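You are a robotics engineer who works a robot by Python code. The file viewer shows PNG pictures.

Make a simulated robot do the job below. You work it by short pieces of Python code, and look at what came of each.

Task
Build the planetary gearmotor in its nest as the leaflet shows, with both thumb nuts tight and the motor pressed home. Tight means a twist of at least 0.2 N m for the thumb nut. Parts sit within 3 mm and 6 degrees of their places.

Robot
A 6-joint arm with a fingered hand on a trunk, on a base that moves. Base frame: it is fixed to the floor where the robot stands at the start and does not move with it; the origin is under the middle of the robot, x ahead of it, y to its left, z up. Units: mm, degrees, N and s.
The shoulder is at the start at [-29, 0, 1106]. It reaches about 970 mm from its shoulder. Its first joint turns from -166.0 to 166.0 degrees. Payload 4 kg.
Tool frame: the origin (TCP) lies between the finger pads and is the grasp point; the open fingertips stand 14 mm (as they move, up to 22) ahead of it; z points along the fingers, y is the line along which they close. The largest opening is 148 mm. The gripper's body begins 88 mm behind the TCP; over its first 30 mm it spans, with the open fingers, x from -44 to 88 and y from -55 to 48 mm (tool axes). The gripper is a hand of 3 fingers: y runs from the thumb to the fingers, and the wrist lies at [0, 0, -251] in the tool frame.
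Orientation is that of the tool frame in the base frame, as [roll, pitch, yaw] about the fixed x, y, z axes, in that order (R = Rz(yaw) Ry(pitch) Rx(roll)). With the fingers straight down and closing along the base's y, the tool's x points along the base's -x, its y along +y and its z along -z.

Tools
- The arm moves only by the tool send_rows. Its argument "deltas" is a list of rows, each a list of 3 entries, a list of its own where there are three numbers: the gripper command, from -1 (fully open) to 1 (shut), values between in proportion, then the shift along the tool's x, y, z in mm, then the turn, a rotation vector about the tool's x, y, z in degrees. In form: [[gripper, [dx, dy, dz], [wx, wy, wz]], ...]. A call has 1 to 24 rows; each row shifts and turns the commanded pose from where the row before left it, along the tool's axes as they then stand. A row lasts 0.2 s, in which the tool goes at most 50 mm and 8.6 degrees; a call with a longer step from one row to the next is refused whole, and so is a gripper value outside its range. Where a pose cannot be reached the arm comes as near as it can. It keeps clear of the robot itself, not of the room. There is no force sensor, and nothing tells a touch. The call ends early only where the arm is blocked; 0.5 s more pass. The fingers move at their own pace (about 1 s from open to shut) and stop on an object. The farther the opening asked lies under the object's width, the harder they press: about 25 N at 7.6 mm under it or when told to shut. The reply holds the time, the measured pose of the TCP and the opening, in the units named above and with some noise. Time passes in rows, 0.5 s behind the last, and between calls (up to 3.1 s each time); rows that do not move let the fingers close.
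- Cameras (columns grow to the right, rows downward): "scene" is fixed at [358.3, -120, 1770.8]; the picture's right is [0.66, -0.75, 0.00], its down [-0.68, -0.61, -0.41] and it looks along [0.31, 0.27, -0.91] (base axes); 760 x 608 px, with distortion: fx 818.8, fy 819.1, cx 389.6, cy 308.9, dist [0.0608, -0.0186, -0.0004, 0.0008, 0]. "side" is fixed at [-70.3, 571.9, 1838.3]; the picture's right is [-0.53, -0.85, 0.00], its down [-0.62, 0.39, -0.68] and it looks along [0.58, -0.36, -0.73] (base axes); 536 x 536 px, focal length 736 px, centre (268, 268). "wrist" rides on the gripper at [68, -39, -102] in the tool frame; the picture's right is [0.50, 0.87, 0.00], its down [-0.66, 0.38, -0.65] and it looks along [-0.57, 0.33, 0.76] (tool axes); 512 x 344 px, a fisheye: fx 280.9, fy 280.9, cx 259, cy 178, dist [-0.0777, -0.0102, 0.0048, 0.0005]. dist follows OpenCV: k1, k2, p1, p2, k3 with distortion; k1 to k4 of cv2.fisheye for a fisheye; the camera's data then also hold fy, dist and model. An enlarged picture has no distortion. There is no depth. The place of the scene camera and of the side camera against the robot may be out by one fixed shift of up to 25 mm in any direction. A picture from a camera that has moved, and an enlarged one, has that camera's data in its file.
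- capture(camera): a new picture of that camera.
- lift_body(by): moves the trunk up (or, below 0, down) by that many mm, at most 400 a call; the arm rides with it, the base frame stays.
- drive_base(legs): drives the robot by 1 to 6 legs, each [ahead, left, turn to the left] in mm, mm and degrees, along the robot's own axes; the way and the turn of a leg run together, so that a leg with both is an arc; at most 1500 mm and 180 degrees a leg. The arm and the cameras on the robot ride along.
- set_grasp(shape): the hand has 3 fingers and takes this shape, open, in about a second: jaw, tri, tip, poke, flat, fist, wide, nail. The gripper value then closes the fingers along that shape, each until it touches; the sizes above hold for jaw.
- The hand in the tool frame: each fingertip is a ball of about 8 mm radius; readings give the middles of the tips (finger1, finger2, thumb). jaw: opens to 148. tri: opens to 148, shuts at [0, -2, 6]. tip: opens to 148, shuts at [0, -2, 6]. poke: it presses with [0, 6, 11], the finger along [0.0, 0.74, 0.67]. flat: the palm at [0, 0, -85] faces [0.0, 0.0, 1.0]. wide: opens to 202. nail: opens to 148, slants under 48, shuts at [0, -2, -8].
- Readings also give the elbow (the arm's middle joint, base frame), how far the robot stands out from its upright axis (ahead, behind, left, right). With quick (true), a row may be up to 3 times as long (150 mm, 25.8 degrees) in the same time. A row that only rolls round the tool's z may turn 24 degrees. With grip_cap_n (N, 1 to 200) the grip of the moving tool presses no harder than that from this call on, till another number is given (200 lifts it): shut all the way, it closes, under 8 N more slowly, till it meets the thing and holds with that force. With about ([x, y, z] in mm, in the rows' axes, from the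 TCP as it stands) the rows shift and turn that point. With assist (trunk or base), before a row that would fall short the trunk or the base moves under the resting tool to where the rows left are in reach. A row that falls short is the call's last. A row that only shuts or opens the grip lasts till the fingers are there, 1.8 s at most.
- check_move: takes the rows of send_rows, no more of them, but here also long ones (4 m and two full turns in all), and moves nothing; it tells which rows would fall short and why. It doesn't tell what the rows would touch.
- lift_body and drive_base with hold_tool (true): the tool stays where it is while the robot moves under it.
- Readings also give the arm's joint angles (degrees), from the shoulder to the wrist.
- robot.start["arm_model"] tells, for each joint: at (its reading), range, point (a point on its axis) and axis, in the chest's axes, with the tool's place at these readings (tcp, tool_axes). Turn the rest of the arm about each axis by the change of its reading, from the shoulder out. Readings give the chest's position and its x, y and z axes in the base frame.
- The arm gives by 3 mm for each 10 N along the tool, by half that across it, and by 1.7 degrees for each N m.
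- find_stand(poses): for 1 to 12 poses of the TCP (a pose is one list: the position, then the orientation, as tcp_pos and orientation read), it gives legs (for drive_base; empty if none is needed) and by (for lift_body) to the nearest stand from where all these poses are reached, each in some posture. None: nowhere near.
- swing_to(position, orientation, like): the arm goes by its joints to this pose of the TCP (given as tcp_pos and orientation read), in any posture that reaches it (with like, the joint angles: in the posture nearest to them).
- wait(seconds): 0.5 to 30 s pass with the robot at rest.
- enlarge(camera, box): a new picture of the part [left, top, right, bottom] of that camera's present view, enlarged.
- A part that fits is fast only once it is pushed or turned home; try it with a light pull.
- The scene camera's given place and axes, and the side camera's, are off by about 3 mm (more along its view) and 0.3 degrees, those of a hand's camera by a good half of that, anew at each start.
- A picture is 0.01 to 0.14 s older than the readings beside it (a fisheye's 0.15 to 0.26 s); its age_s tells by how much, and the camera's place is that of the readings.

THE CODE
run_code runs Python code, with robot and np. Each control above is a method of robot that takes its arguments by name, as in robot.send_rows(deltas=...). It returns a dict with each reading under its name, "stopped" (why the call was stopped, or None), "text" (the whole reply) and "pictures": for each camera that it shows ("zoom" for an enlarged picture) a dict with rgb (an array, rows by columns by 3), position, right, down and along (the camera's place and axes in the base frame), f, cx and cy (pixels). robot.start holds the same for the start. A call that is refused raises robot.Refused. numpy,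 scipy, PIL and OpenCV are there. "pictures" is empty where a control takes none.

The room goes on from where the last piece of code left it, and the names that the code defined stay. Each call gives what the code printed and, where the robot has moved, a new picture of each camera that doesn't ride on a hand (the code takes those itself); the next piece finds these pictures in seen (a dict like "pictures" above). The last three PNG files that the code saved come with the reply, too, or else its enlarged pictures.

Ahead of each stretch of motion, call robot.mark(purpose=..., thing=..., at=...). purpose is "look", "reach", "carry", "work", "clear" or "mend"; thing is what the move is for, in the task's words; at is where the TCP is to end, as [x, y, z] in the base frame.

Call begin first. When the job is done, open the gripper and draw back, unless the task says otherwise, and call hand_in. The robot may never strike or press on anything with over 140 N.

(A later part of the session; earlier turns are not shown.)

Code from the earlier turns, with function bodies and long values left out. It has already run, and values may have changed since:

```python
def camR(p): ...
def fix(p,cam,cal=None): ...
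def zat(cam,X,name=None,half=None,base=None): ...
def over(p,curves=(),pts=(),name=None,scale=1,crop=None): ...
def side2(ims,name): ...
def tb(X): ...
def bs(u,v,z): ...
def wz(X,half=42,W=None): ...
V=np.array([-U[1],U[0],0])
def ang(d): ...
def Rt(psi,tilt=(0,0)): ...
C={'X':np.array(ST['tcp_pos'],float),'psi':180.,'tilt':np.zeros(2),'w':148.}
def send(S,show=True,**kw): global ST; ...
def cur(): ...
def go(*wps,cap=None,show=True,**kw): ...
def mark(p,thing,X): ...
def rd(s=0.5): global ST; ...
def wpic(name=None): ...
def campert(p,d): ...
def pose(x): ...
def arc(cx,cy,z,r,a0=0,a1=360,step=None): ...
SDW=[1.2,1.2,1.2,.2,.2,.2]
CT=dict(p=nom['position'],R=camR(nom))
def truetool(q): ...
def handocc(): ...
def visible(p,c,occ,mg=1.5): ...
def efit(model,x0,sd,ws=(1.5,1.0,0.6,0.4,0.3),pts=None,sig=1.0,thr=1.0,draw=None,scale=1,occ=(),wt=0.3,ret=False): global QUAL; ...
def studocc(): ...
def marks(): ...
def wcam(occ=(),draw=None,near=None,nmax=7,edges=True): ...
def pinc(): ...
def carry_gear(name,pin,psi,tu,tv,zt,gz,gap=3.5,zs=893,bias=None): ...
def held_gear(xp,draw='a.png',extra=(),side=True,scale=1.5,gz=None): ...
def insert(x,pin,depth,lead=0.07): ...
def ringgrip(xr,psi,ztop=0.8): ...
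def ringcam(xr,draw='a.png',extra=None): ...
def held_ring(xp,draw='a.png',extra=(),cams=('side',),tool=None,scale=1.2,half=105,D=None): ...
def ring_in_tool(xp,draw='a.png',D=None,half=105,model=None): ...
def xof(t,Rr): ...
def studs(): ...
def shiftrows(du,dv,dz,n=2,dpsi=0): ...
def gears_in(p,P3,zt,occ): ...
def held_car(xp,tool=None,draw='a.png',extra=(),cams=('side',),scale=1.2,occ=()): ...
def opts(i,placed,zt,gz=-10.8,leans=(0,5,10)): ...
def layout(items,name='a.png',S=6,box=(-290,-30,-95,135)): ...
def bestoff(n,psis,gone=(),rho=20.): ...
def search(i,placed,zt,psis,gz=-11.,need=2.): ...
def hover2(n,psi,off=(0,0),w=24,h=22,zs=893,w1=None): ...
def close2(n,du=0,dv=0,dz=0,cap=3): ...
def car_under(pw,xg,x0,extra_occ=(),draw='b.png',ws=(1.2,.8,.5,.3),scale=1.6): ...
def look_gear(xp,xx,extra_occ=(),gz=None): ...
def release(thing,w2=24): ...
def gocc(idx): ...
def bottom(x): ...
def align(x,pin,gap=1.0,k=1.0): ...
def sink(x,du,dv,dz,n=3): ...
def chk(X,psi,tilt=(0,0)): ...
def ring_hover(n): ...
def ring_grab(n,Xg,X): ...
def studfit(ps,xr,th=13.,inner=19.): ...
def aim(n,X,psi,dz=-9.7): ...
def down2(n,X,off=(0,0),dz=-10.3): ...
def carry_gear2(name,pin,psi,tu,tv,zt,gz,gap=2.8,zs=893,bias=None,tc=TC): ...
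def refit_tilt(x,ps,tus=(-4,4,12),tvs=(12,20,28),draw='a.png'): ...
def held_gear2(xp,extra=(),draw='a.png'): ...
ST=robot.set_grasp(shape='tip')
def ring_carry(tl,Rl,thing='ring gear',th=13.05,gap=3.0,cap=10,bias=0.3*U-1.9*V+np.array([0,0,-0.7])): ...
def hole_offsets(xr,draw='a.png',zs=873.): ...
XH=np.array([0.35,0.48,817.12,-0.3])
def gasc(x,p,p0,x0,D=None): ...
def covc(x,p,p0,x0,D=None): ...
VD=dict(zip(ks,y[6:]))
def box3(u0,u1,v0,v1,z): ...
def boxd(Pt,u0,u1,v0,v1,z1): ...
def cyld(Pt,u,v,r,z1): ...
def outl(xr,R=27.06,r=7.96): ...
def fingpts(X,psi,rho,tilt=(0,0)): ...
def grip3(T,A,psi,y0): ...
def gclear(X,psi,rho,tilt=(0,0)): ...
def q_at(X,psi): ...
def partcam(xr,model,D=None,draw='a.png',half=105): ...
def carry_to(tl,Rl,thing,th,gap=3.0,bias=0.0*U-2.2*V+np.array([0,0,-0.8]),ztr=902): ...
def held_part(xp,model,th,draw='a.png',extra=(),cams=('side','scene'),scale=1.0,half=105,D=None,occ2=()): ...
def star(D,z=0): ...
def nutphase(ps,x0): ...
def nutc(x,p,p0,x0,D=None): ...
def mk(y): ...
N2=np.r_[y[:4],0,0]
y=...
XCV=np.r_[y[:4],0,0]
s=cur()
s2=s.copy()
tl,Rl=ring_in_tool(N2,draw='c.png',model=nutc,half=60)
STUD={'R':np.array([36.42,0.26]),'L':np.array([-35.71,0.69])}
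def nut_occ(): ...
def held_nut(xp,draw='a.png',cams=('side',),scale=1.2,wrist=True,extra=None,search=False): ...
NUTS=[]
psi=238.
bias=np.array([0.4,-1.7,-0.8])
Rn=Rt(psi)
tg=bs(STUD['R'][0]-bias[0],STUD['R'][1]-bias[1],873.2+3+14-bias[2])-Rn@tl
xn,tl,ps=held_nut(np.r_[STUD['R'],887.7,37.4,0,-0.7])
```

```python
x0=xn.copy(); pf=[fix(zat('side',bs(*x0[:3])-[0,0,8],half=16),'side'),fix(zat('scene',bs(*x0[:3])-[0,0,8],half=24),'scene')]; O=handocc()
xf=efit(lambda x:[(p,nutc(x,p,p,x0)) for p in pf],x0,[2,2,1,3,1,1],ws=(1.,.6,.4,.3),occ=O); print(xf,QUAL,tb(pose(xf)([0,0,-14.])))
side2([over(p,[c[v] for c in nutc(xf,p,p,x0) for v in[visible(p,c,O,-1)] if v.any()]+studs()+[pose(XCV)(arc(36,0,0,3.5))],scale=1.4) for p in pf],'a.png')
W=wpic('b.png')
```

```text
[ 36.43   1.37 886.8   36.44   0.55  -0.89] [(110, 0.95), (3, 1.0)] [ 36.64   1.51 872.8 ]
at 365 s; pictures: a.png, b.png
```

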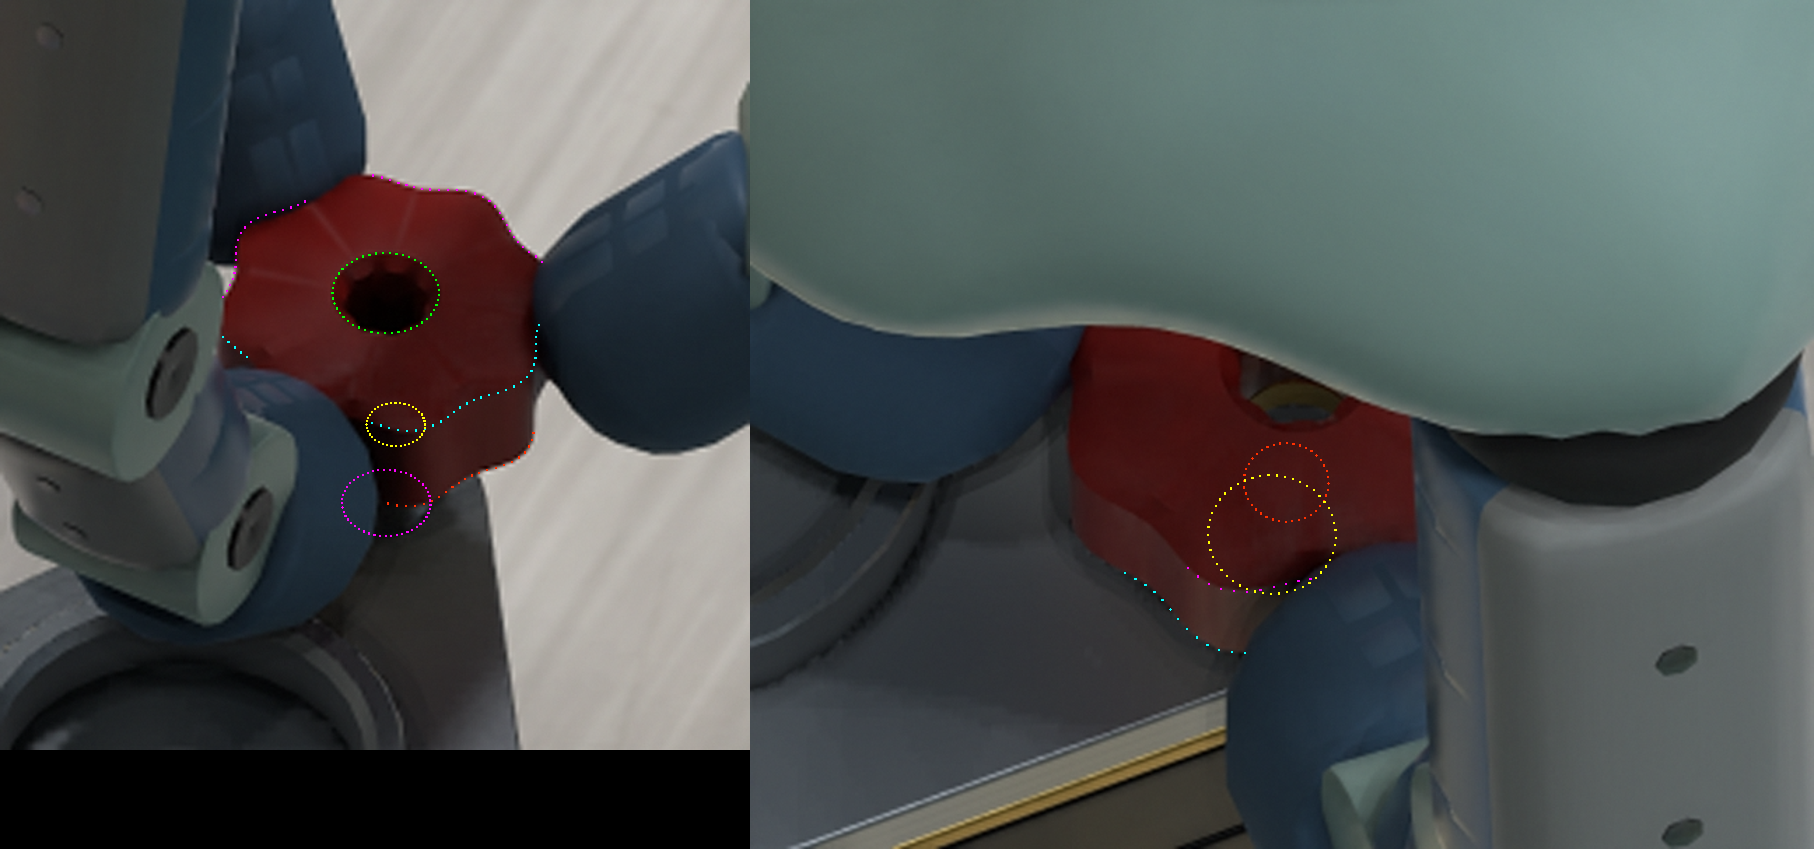

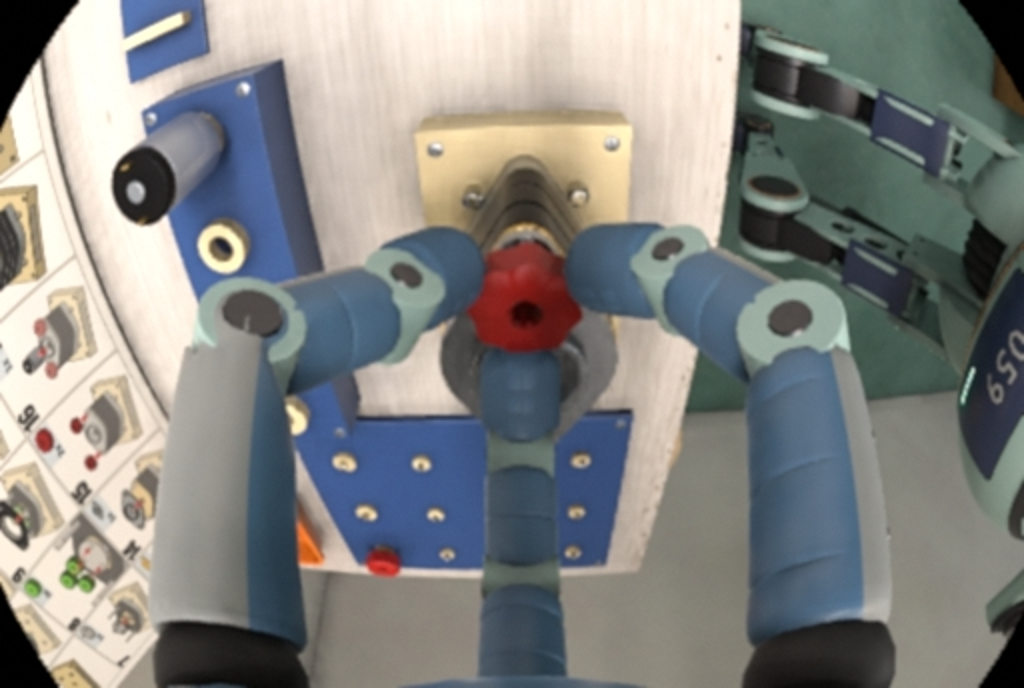

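```python
send(shiftrows(0.0,-0.8,-0.2,n=1)+shiftrows(0.0,-0.8,-1.2,n=1),show=False); rd(0.5)
xn,tl,ps=held_nut(np.r_[STUD['R'],886,36.4,0,-0.7])
```

```text
t=365.9 tb=[ 34.34  -0.41 889.5 ] psi=237.9 err(uvz)=[-1.96  0.09  0.63] rot=[-0.17  0.11 -0.12] w=23.1 q6=-167.5 tips=[[17.0, 9.4, 6.4], [-15.9, 9.0, 5.8], [-0.7, -17.3, 5.7]]
cam [-0.64 -1.52 -0.36 -0.05  0.21 -0.21] res [0.1 0.1]
true TCP [ 35.88  -1.43 888.11] minus command [-0.42 -0.93 -0.76] rot [-0.29 -0.02 -0.34]
wrist: in tool [-1.06 -0.12  2.05] phase in hand 23.1 q 0.91 -> [ 35.05  -0.77 886.05  36.12   0.71  -2.11]
nut [ 35.22  -0.78 886.28  36.48   0.49  -1.89] [(144, 0.9), (125, 0.82)] hub bottom [ 35.68  -0.66 872.29]
at 366 s; pictures: scene, side, a.png
```

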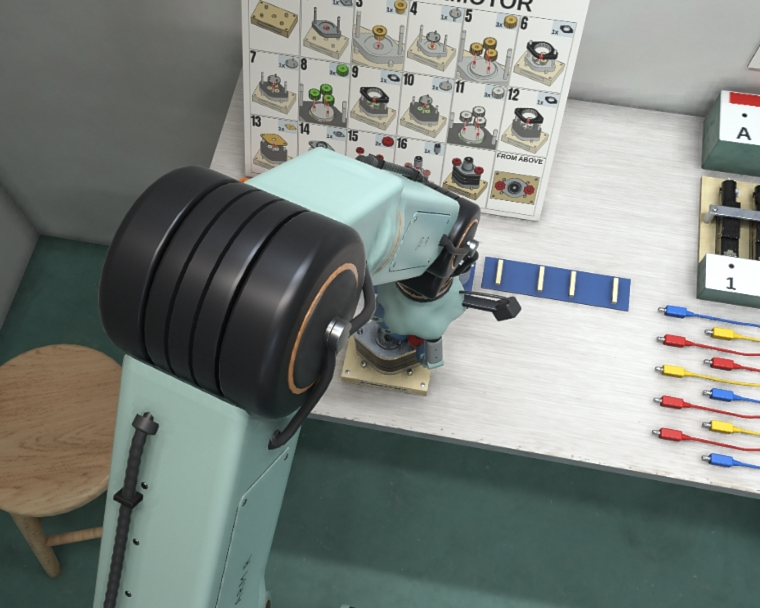

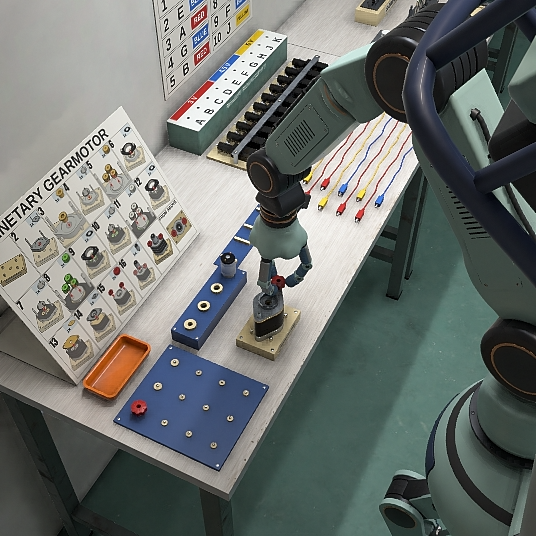

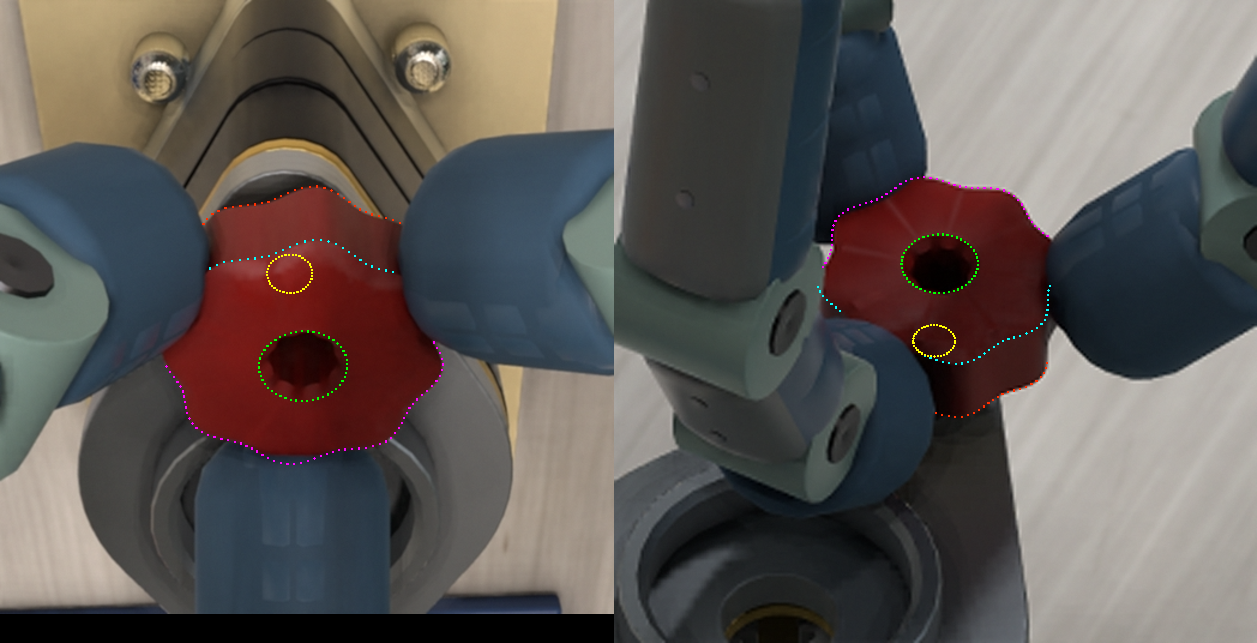

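```python
send(shiftrows(0.35,0.6,-0.3,n=1)+shiftrows(0.35,0.6,-1.3,n=1)+shiftrows(0.35,0.6,-2.3,n=1),show=False); rd(0.5)
xn,tl,ps=held_nut(np.r_[STUD['R'],884.5,36.4,0,-1.])
```

```text
t=367.3 tb=[ 34.37   0.04 887.4 ] psi=237.9 err(uvz)=[-2.27 -0.07  0.83] rot=[-0.17  0.11 -0.12] w=23.2 q6=-167.7 tips=[[17.6, 9.9, 4.9], [-15.9, 9.0, 5.8], [-0.7, -17.3, 5.7]]
cam [-0.39 -1.24 -0.9  -0.08  0.11 -0.24] res [0.1 0.1]
true TCP [ 36.73  -1.05 886.14] minus command [ 0.08 -1.15 -0.43] rot [-0.35 -0.05 -0.33]
wrist: in tool [-1.17 -0.16  2.12] phase in hand 23.4 q 0.91 -> [ 35.83  -0.3  884.02  36.41   0.34  -1.55]
nut [ 36.01  -0.23 884.28  37.08  -0.47  -1.29] [(147, 0.87), (126, 0.86)] hub bottom [ 36.33  -0.35 870.28]
at 367 s; pictures: scene, side, a.png
```

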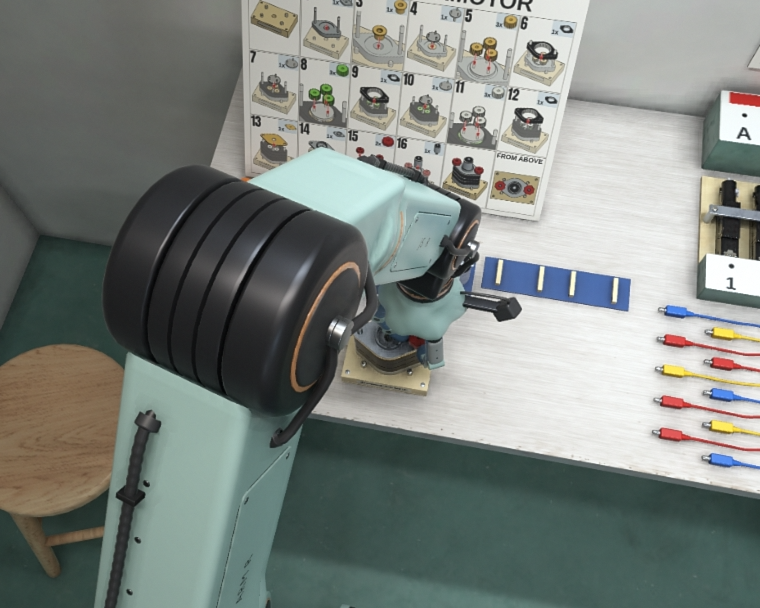

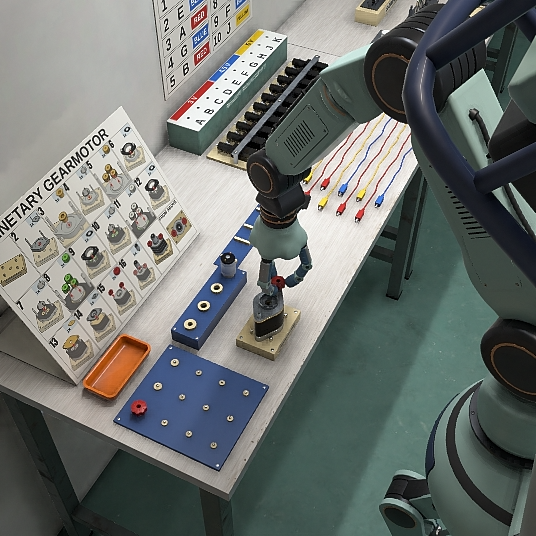

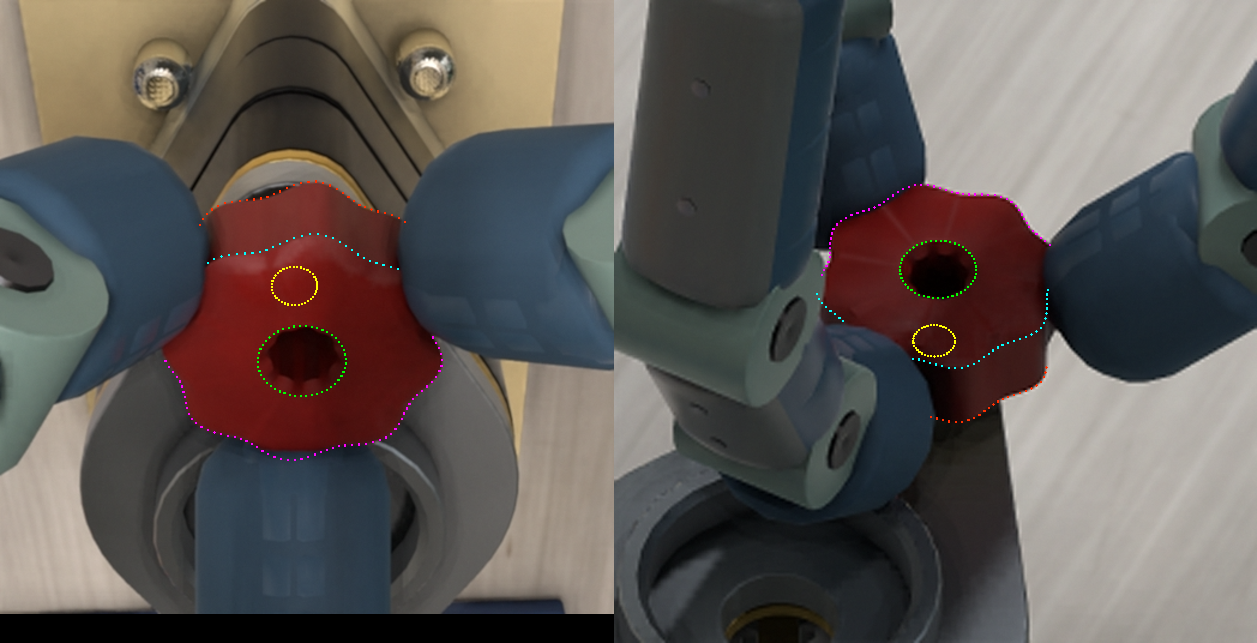

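```python
mark('work','thumb nut',C['X']-[0,0,1])
s=cur(); s[:3]+=0.4*V+[0,0,-0.7]; s2=s.copy(); s2[6]=29
send([s,s2],show=False); rd(0.5)
xn,tl,ps=held_nut(np.r_[STUD['R'],882.5,36.4,0,0.])
```

```text
t=368.9 tb=[ 35.68   0.65 885.1 ] psi=237.9 err(uvz)=[-0.97  0.15 -0.77] rot=[-0.17  0.11 -0.12] w=29.6 q6=-167.6 tips=[[19.7, 10.7, 5.2], [-20.5, 10.7, 5.6], [0.1, -21.6, 6.2]]
cam [-0.72 -2.07 -1.11  0.1   0.09 -0.04] res [0.1 0.8 0.3 1.4]
true TCP [ 37.09  -1.03 884.63] minus command [ 0.44 -1.54 -1.24] rot [-0.21  0.18 -0.24]
wrist: in tool [-1.58 -0.66  3.64] phase in hand 22.4 q 0.92 -> [ 36.1    0.35 880.99  35.4   -0.23   0.33]
nut [ 36.39   0.36 881.43  35.18  -0.21   0.27] [(182, 0.92), (150, 0.91)] hub bottom [ 36.33   0.31 867.43]
at 369 s; pictures: scene, side, a.png
```

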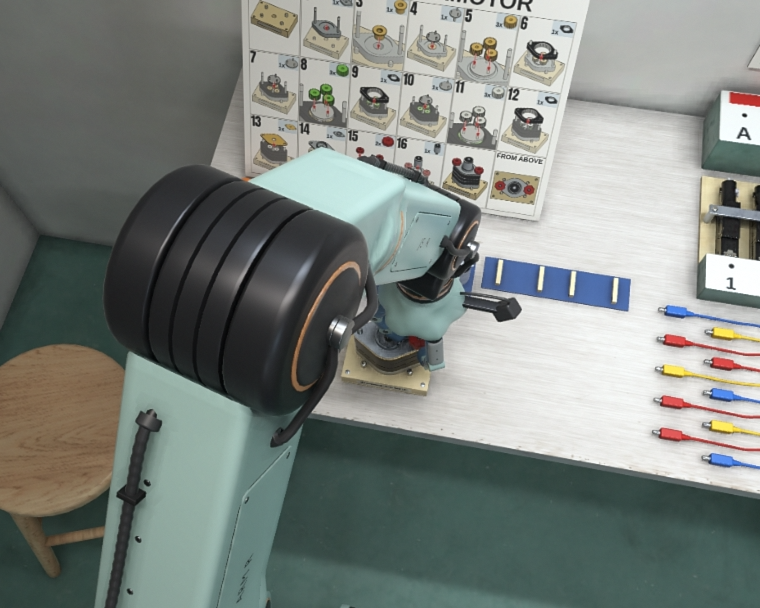

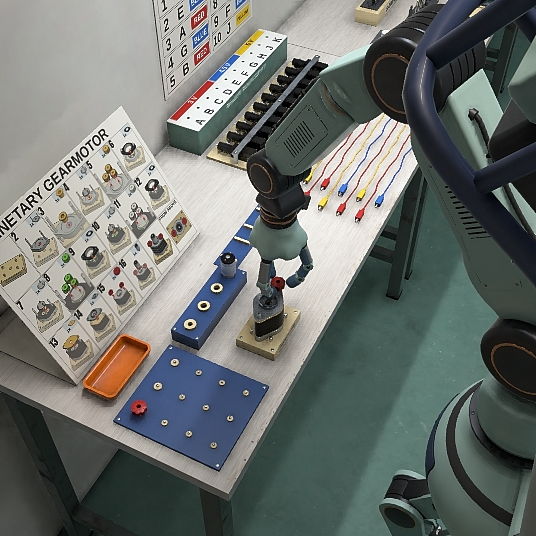

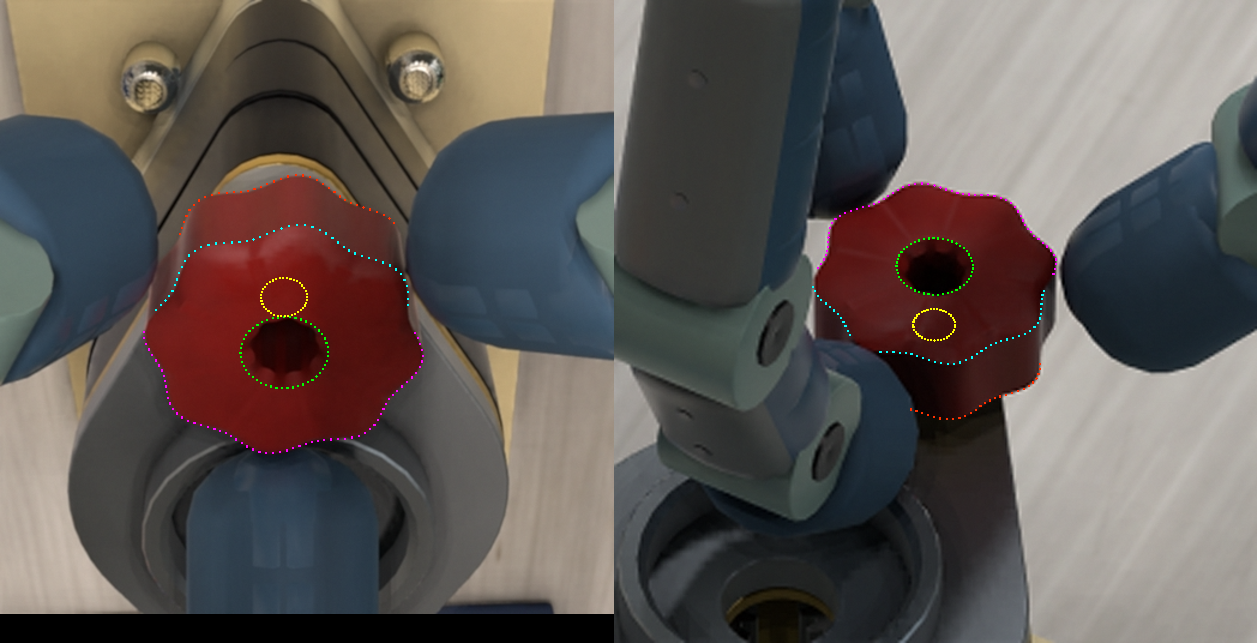

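```python
def roll_rows(psi1,w=None,step=23.9,ramp=True):
    s=cur(); d=psi1-s[3]; n=int(np.ceil(abs(d)/step+(1 if ramp else 0)-1e-9)); wts=np.ones(n)
    if ramp and n>2: wts[0]=wts[-1]=0.5
    a=np.cumsum(wts)/wts.sum()*d; rows=[]
    for x in a:
        t=s.copy(); t[3]+=x
        if w is not None: t[6]=w
        rows.append(t)
    return rows
NZ=[(0.,xn[2],xn[3])]
s=cur(); s[6]=0; s2=s.copy(); s2[2]-=0.5
send([s,s2],grip_cap_n=6,show=False)
send(roll_rows(-92)); rd(0.5)
xn,tl,ps=held_nut(np.r_[STUD['R'],880.4,(35.3-330)%45,0,0.])
```

```text
t=373.4 tb=[ 34.     0.38 883.9 ] psi=-92.1 err(uvz)=[-2.65 -0.12 -1.47] rot=[-0.1   0.   -0.12] w=21.8 q6=162.4 tips=[[15.9, 10.1, 6.0], [-15.8, 8.8, 6.6], [0.0, -17.9, 6.6]]
t=373.9 tb=[ 34.15   0.05 883.8 ] psi=-91.9 err(uvz)=[-2.5  -0.45 -1.57] rot=[-0.1   0.    0.08] w=21.8 q6=162.2 tips=[[15.9, 10.1, 6.0], [-15.8, 8.8, 6.6], [0.0, -17.9, 6.6]]
cam [-0.04 -1.   -1.7  -0.23  0.    0.  ] res [ 0.2 55.8]
true TCP [ 36.2    0.98 883.66] minus command [-0.45  0.48 -1.72] rot [-0.29 -0.21  0.08]
wrist: in tool [-1.62 -0.29  3.5 ] phase in hand 25.4 q 0.89 -> [ 34.6    1.31 880.15  23.45   0.12  -0.02]
nut [ 34.56   1.28 880.07  23.44   0.09   0.06] [(144, 0.88), (22, 0.55)] hub bottom [ 34.54   1.3  866.07]
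at 374 s; pictures: scene, side, a.png
```

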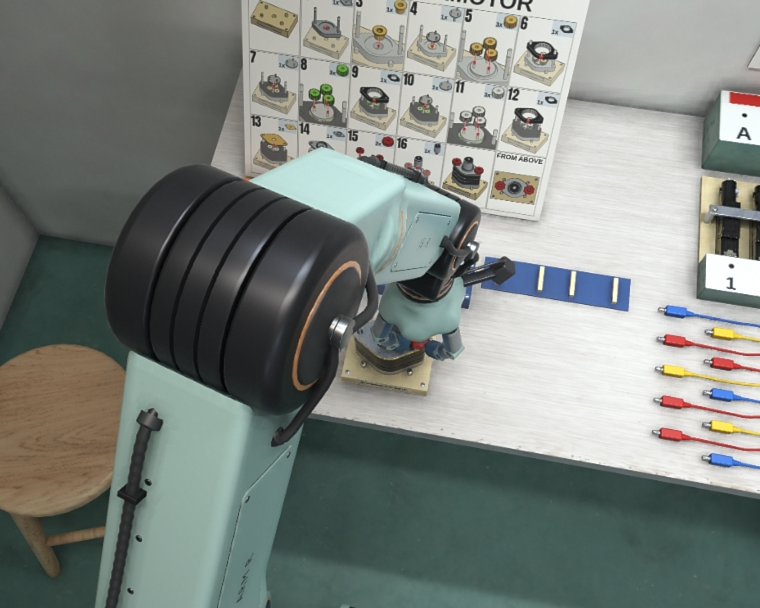

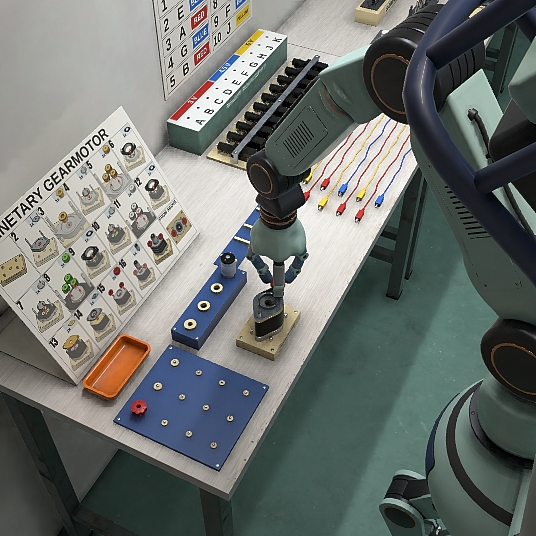

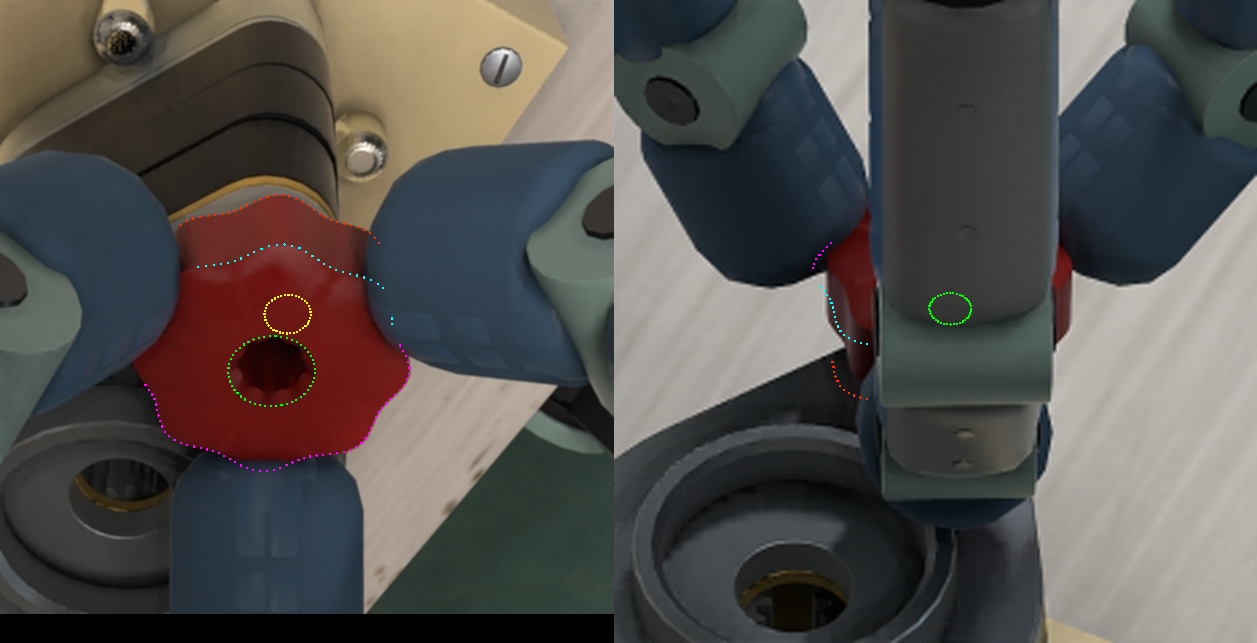

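```python
def nut_state(side,z0,ph,draw='a.png',search=False):
    sx=STUD[side]; W=wpic(); P0=fix(W,'wrist'); c=bs(sx[0],sx[1],z0-3)
    pn=fix(wz(c,60,W),'wrist'); pc=fix(wz(bs(sx[0]*0.35,sx[1],864),100,W),'wrist'); O=handocc()
    xn0=np.r_[sx,z0,ph,0,0]; best=None
    for dp in (np.arange(0,45,9.) if search else [0]):
        xs=xn0.copy(); xs[3]+=dp
        xw=efit(lambda x:[(pn,nutc(x,pn,pn,xs))],xs,[2,2,2,6,.3,.3],ws=(2.5,1.8,1.2,.8,.5,.3),occ=O)
        if best is None or QUAL[0][1]>best[0]: best=(QUAL[0][1],xw)
    xw=best[1]; d0=np.r_[bs(sx[0],sx[1],z0)-bs(*xw[:3]),0,0,0]; xn0[3]=xw[3]
    O2=O+[('disc',bs(sx[0],sx[1],z0+dz),13.4,10.5) for dz in(0,-3)]+[('disc',bs(sx[0],sx[1],z0-9),13.4,4.)]+[('disc',bs(n[0],n[1],n[2]+dz),13.4,3) for n in NUTS for dz in(0,-9)]+studocc()
    def m(y):
        q=campert(pn,y[:6]); q2=campert(pc,y[:6]); return [(q,nutc(np.r_[sx,y[6],y[7],0,0],q,pn,xn0)),(q2,covc(XCV,q2,pc,XCV))]
    y=efit(m,np.r_[d0,z0,xw[3]],np.r_[1.5,1.5,1.5,SDW[3:],2,3],ws=(1.5,1.,.7,.5,.3),occ=O2,draw=draw,scale=1.4)
    X,R=truetool(campert(P0,y[:6])); tl=R.T@(bs(sx[0],sx[1],y[6])-X)
    print('nut rim z %.2f yaw %.1f in hand %.1f'%(y[6],y[7]%45,(y[7]-C['psi'])%45),'in tool',tl,QUAL); return y[6],y[7]%45,tl
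z,ph,tl=nut_state('R',880.3,23.4)
```

```text
true TCP [ 35.4    1.06 885.31] minus command [-1.24  0.55 -0.06] rot [-0.17 -0.    0.1 ]
nut rim z 879.83 yaw 15.3 in hand 17.3 in tool [1.04 0.75 5.48] [(142, 0.33), (132, 0.35)]
at 374 s; pictures: a.png
```

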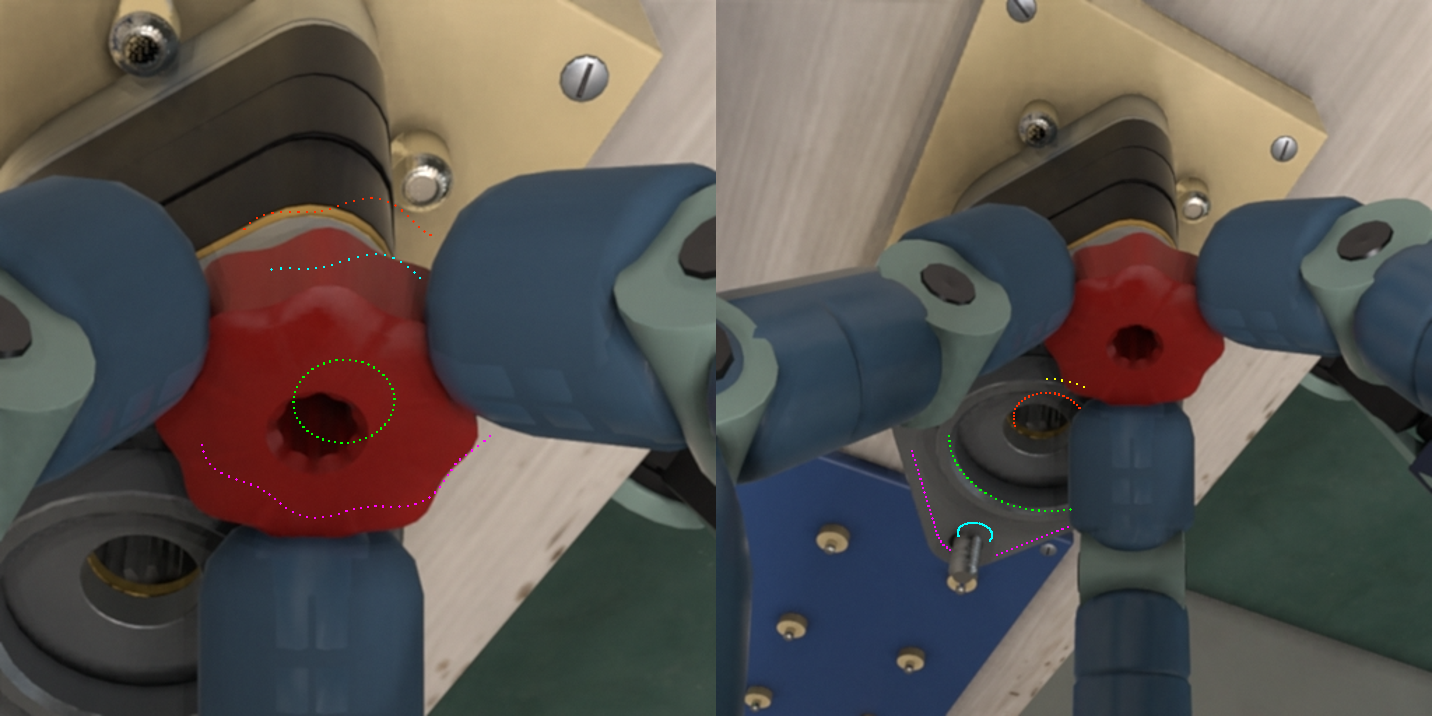

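```python
def nut_wrist(zt,ph,search=False,W=None,txy=(-1.3,-0.3)):
    W=W or wpic(); P0=fix(W,'wrist'); Rw=camR(P0).T@CT['R']; Xw=P0['position']-Rw@CT['p']; c=Xw+Rw@np.array([txy[0],txy[1],zt]); pn=fix(wz(c-[0,0,3],60,W),'wrist'); O=handocc(); best=None
    for dp in (np.arange(0,45,9.) if search else [0]):
        xs=np.r_[tb(c),ph+dp,0,0]
        xw=efit(lambda x:[(pn,nutc(x,pn,pn,xs))],xs,[2,2,2,6,.5,.5],ws=(2.,1.4,1.,.7,.5,.3),occ=O)
        if best is None or QUAL[0][1]>best[0]: best=(QUAL[0][1],xw)
    return W,P0,pn,best[1],Rw.T@(bs(*best[1][:3])-Xw),best[0]
def nut_state(side,z0,ph,draw='a.png',search=False,zt=3.5):
    sx=STUD[side]; W,P0,pn,xw,tl,q=nut_wrist(zt,ph,search); O=handocc()
    if q<0.75 and not search: W,P0,pn,xw,tl,q=nut_wrist(zt+1,ph,True,W)
    pc=fix(wz(bs(sx[0]*0.6,sx[1],850),120,W),'wrist')
    xn0=np.r_[sx,z0,xw[3],0,0]; d0=np.r_[bs(sx[0],sx[1],z0)-bs(*xw[:3]),0,0,0]
    O2=O+[('disc',bs(sx[0],sx[1],z0+dz),13.4,10.5) for dz in(0,-3)]+[('disc',bs(sx[0],sx[1],z0-9),13.4,4.)]+[('disc',bs(n[0],n[1],n[2]+dz),13.4,3) for n in NUTS for dz in(0,-9)]+studocc()+[('dia',np.r_[XH[:4]],z,8.) for z in(864,857,845,832,818)]
    M=[c for c in marks() if np.linalg.norm(tb(c.mean(0))[:2])<75]
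    def m(y):
        q=campert(pn,y[:6]); q2=campert(pc,y[:6]); return [(q,nutc(np.r_[sx,y[6],y[7],0,0],q,pn,xn0)),(q2,covc(XCV,q2,pc,XCV)+M)]
    y=efit(m,np.r_[d0,z0,xw[3]],np.r_[1.5,1.5,1.5,SDW[3:],2,3],ws=(1.5,1.,.7,.5,.3),occ=O2,draw=draw,scale=1.4)
    X,R=truetool(campert(P0,y[:6])); tl2=R.T@(bs(sx[0],sx[1],y[6])-X)
    print('nut rim z %.2f yaw %.1f in hand %.1f'%(y[6],y[7]%45,(y[7]-C['psi'])%45),'in tool',tl2,'wrist only',tl,q,QUAL); return y[6],y[7]%45,tl2
z,ph,tl=nut_state('R',880.3,23.4)
```

```text
true TCP [ 38.08  -0.06 884.36] minus command [ 1.43 -0.56 -1.01] rot [-0.12 -0.04  0.13]
nut rim z 880.77 yaw 23.5 in hand 25.5 in tool [-1.67 -0.27  3.59] wrist only [-1.65 -0.28  3.56] 0.89 [(144, 0.9), (127, 0.56)]
at 374 s; pictures: a.png
```

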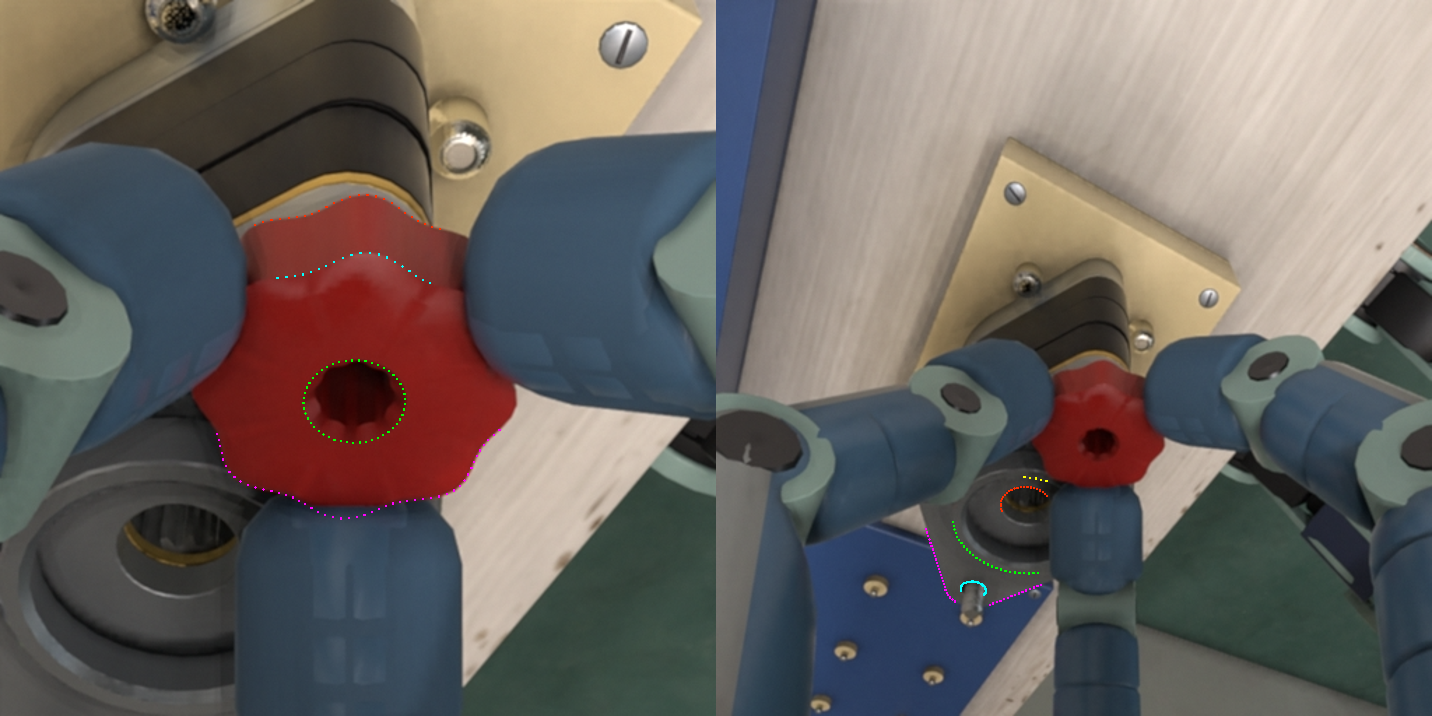

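```python
def nut_side(side,z0,ph,draw='b.png',search=False):
    sx=STUD[side]; p=fix(zat('side',bs(sx[0],sx[1],z0-6),half=16),'side'); O=handocc(); best=None
    for dp in (np.arange(0,45,9.) if search else [0]):
        xs=np.r_[sx,z0,ph+dp,0,0]
        x=efit(lambda x:[(p,nutc(x,p,p,xs))],xs,[.02,.3,2,6,.3,.3],ws=(1.5,1.,.7,.5,.3),occ=O)
        if best is None or QUAL[0][1]>best[0]: best=(QUAL[0][1],x,QUAL)
    x=best[1]; over(p,[c[v] for c in nutc(x,p,p,x) for v in[visible(p,c,O,-1)] if v.any()],scale=1.4,name=draw); print('side',x,best[2]); return x
s=cur(); s[2]+=0.5; s2=s.copy(); s2[6]=29
send([s2],show=False); send(roll_rows(240)); 
x=nut_side('R',880.5,23.5); z,ph,tl=nut_state('R',x[2],x[3],zt=4.5)
```

```text
t=378.1 tb=[ 34.54  -0.65 885.7 ] psi=240.0 err(uvz)=[-2.1  -1.15 -0.17] rot=[-0.27 -0.07 -0.02] w=28.2 q6=-169.5 tips=[[19.0, 11.3, 6.0], [-20.1, 11.0, 6.3], [1.2, -21.9, 5.8]]
side [ 36.42   0.56 880.36  23.59  -0.07   0.31] [(141, 0.94)]
true TCP [ 37.66  -0.63 883.38] minus command [ 1.01 -1.13 -2.49] rot [-0.23 -0.12 -0.13]
nut rim z 878.53 yaw 25.9 in hand 10.9 in tool [-1.53 -0.16  4.85] wrist only [-1.53 -0.17  4.84] 0.95 [(182, 0.95), (97, 0.32)]
at 378 s; pictures: scene, side, b.png, a.png
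```

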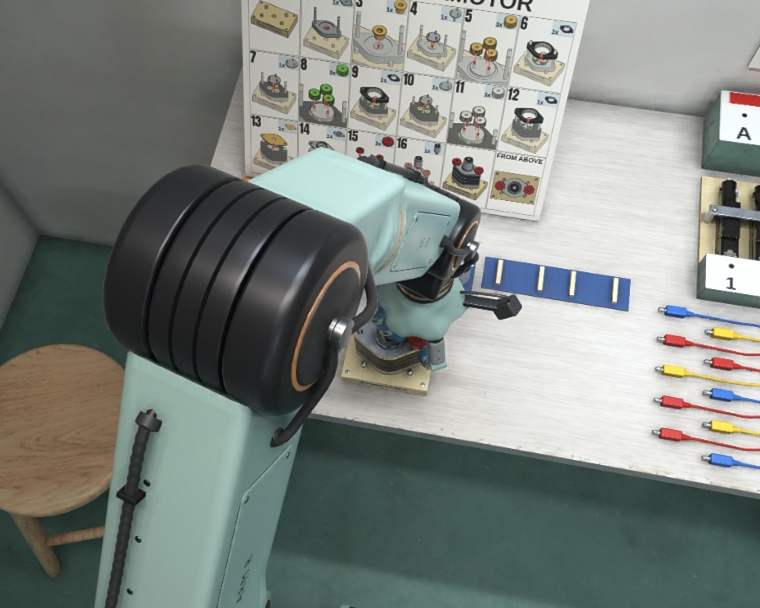

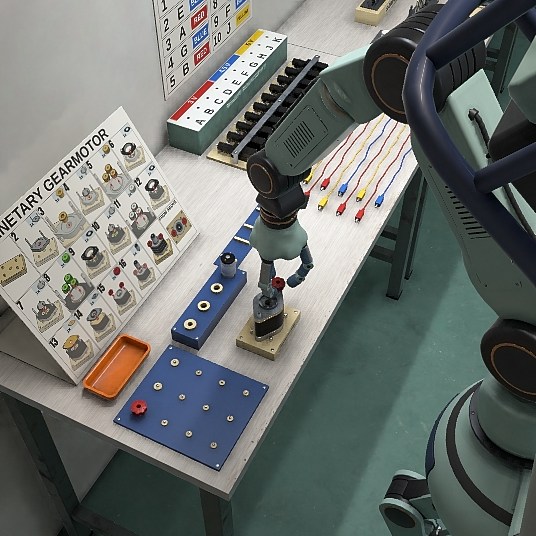

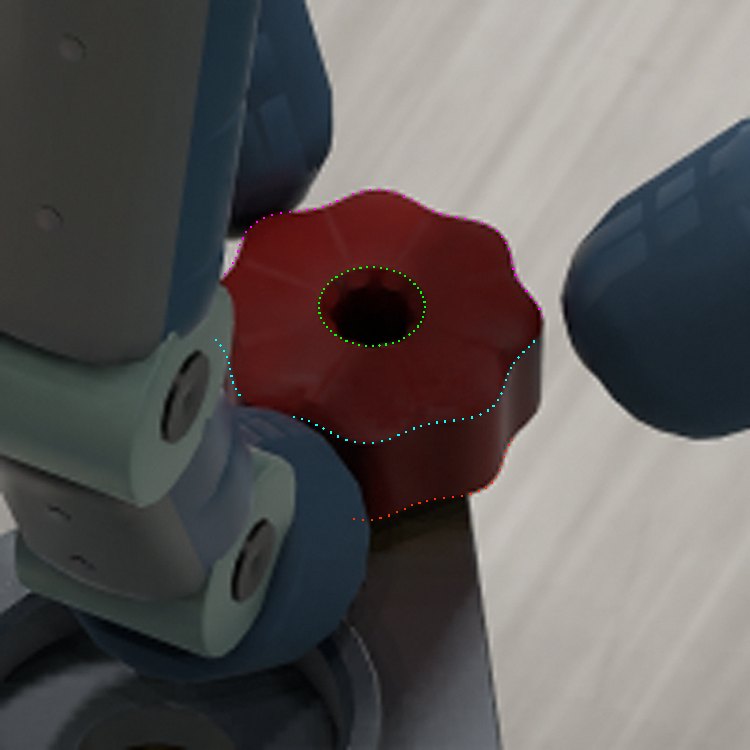

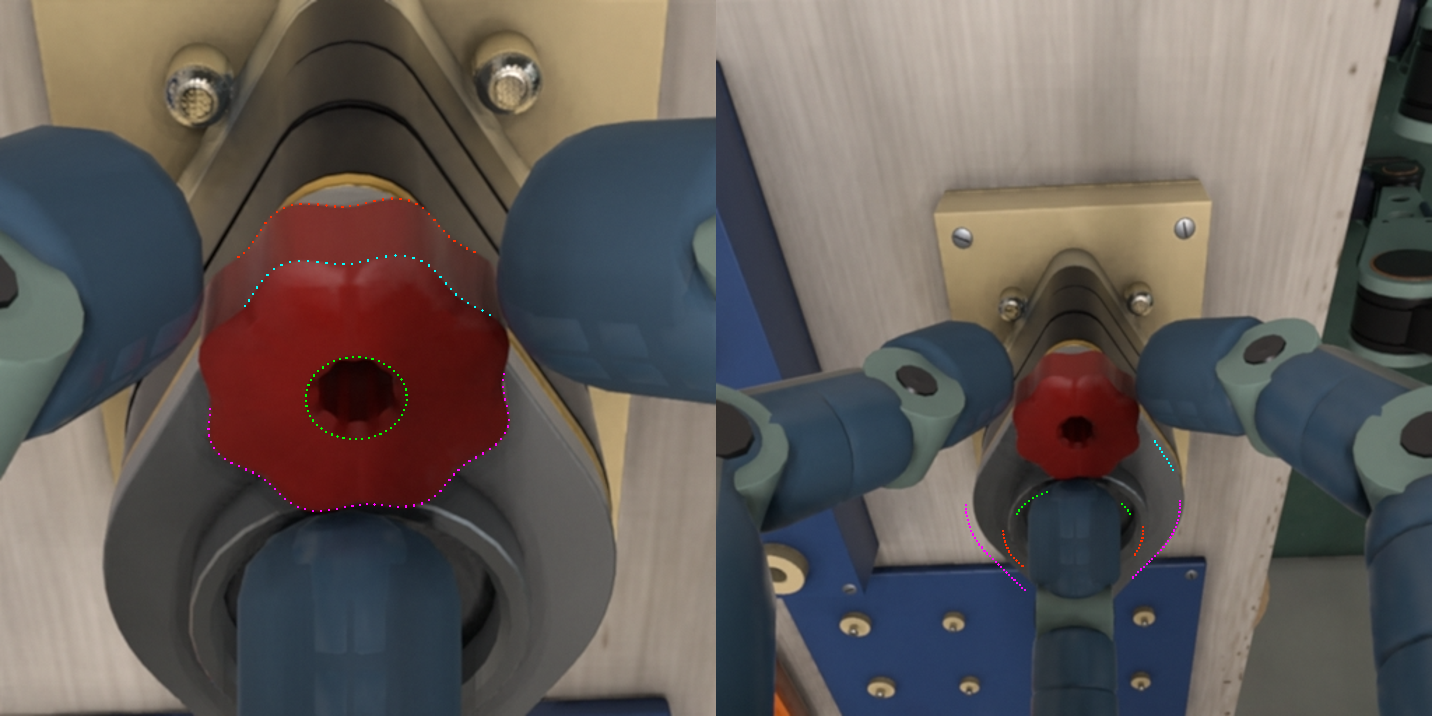

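```python
def stroke(psi1,cap=6,zt=4.5):
    s=cur(); s[6]=0; send([s],grip_cap_n=cap,show=False)
    W,P0,pn,xw,tl,q=nut_wrist(zt,0,True); a0=(xw[3]-C['psi'])%45; print('gripped: w',ST['width'],'in tool',tl,'phase %.1f'%a0,q); p0=C['psi']
    send(roll_rows(psi1)); 
    W,P0,pn,xw,tl,q=nut_wrist(tl[2],(a0+C['psi'])%45,True); a1=(xw[3]-C['psi'])%45; print('turned %.0f: w'%(p0-psi1),ST['width'],'in tool',tl,'phase %.1f'%a1,q,'yaw %.1f'%(xw[3]%45))
    over(pn,nutc(xw,pn,pn,xw),scale=1.2,name='a.png'); return xw[3]%45
def back(psi1,dz=0):
    s=cur(); s[6]=29; s[2]+=dz; send([s],show=False); send(roll_rows(psi1))
ph=stroke(-96)
```

```text
gripped: w 20.4 in tool [-2.12 -0.73  4.35] phase 8.6 0.86
t=382.9 tb=[ 36.49   0.63 884.  ] psi=-96.4 err(uvz)=[-0.16  0.12 -1.87] rot=[ 0.02  0.2  -0.42] w=21.3 q6=166.1 tips=[[15.6, 8.6, 6.0], [-15.6, 9.4, 6.1], [-0.2, -19.5, 5.6]]
turned 336: w 21.3 in tool [-1.89 -0.44  4.03] phase 11.5 0.88 yaw 5.5
at 383 s; pictures: scene, side, a.png
```

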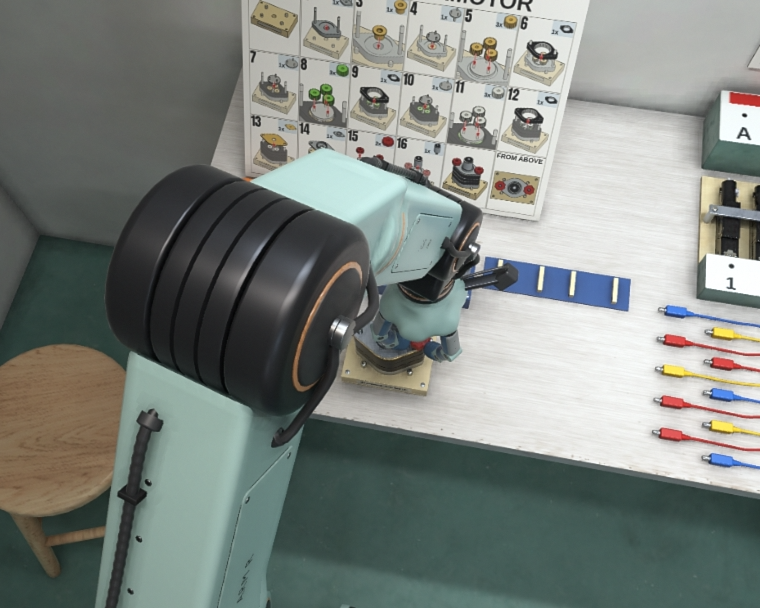

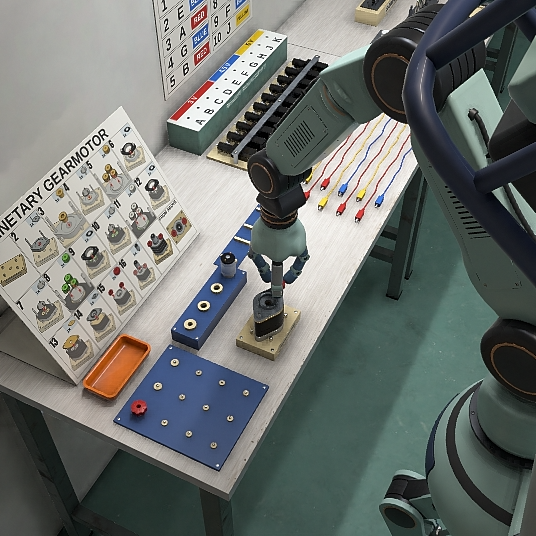

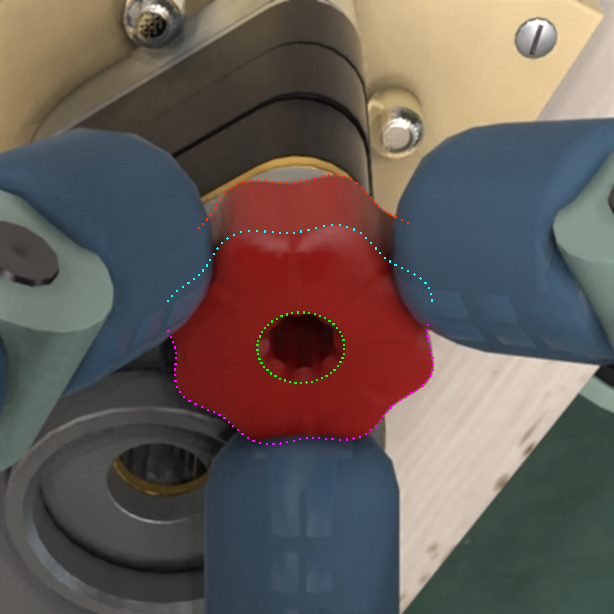

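```python
back(240)
x=nut_side('R',879.3,ph)
```

```text
t=387.4 tb=[ 35.41   0.58 885.6 ] psi=240.2 err(uvz)=[-1.24  0.08 -0.27] rot=[-0.22  0.01  0.18] w=27.8 q6=-169.7 tips=[[18.7, 11.6, 6.2], [-19.2, 10.4, 5.6], [0.1, -21.8, 5.7]]
side [ 36.42   0.41 879.5    5.43  -0.15   0.26] [(142, 0.91)]
at 387 s; pictures: scene, side, b.png
```

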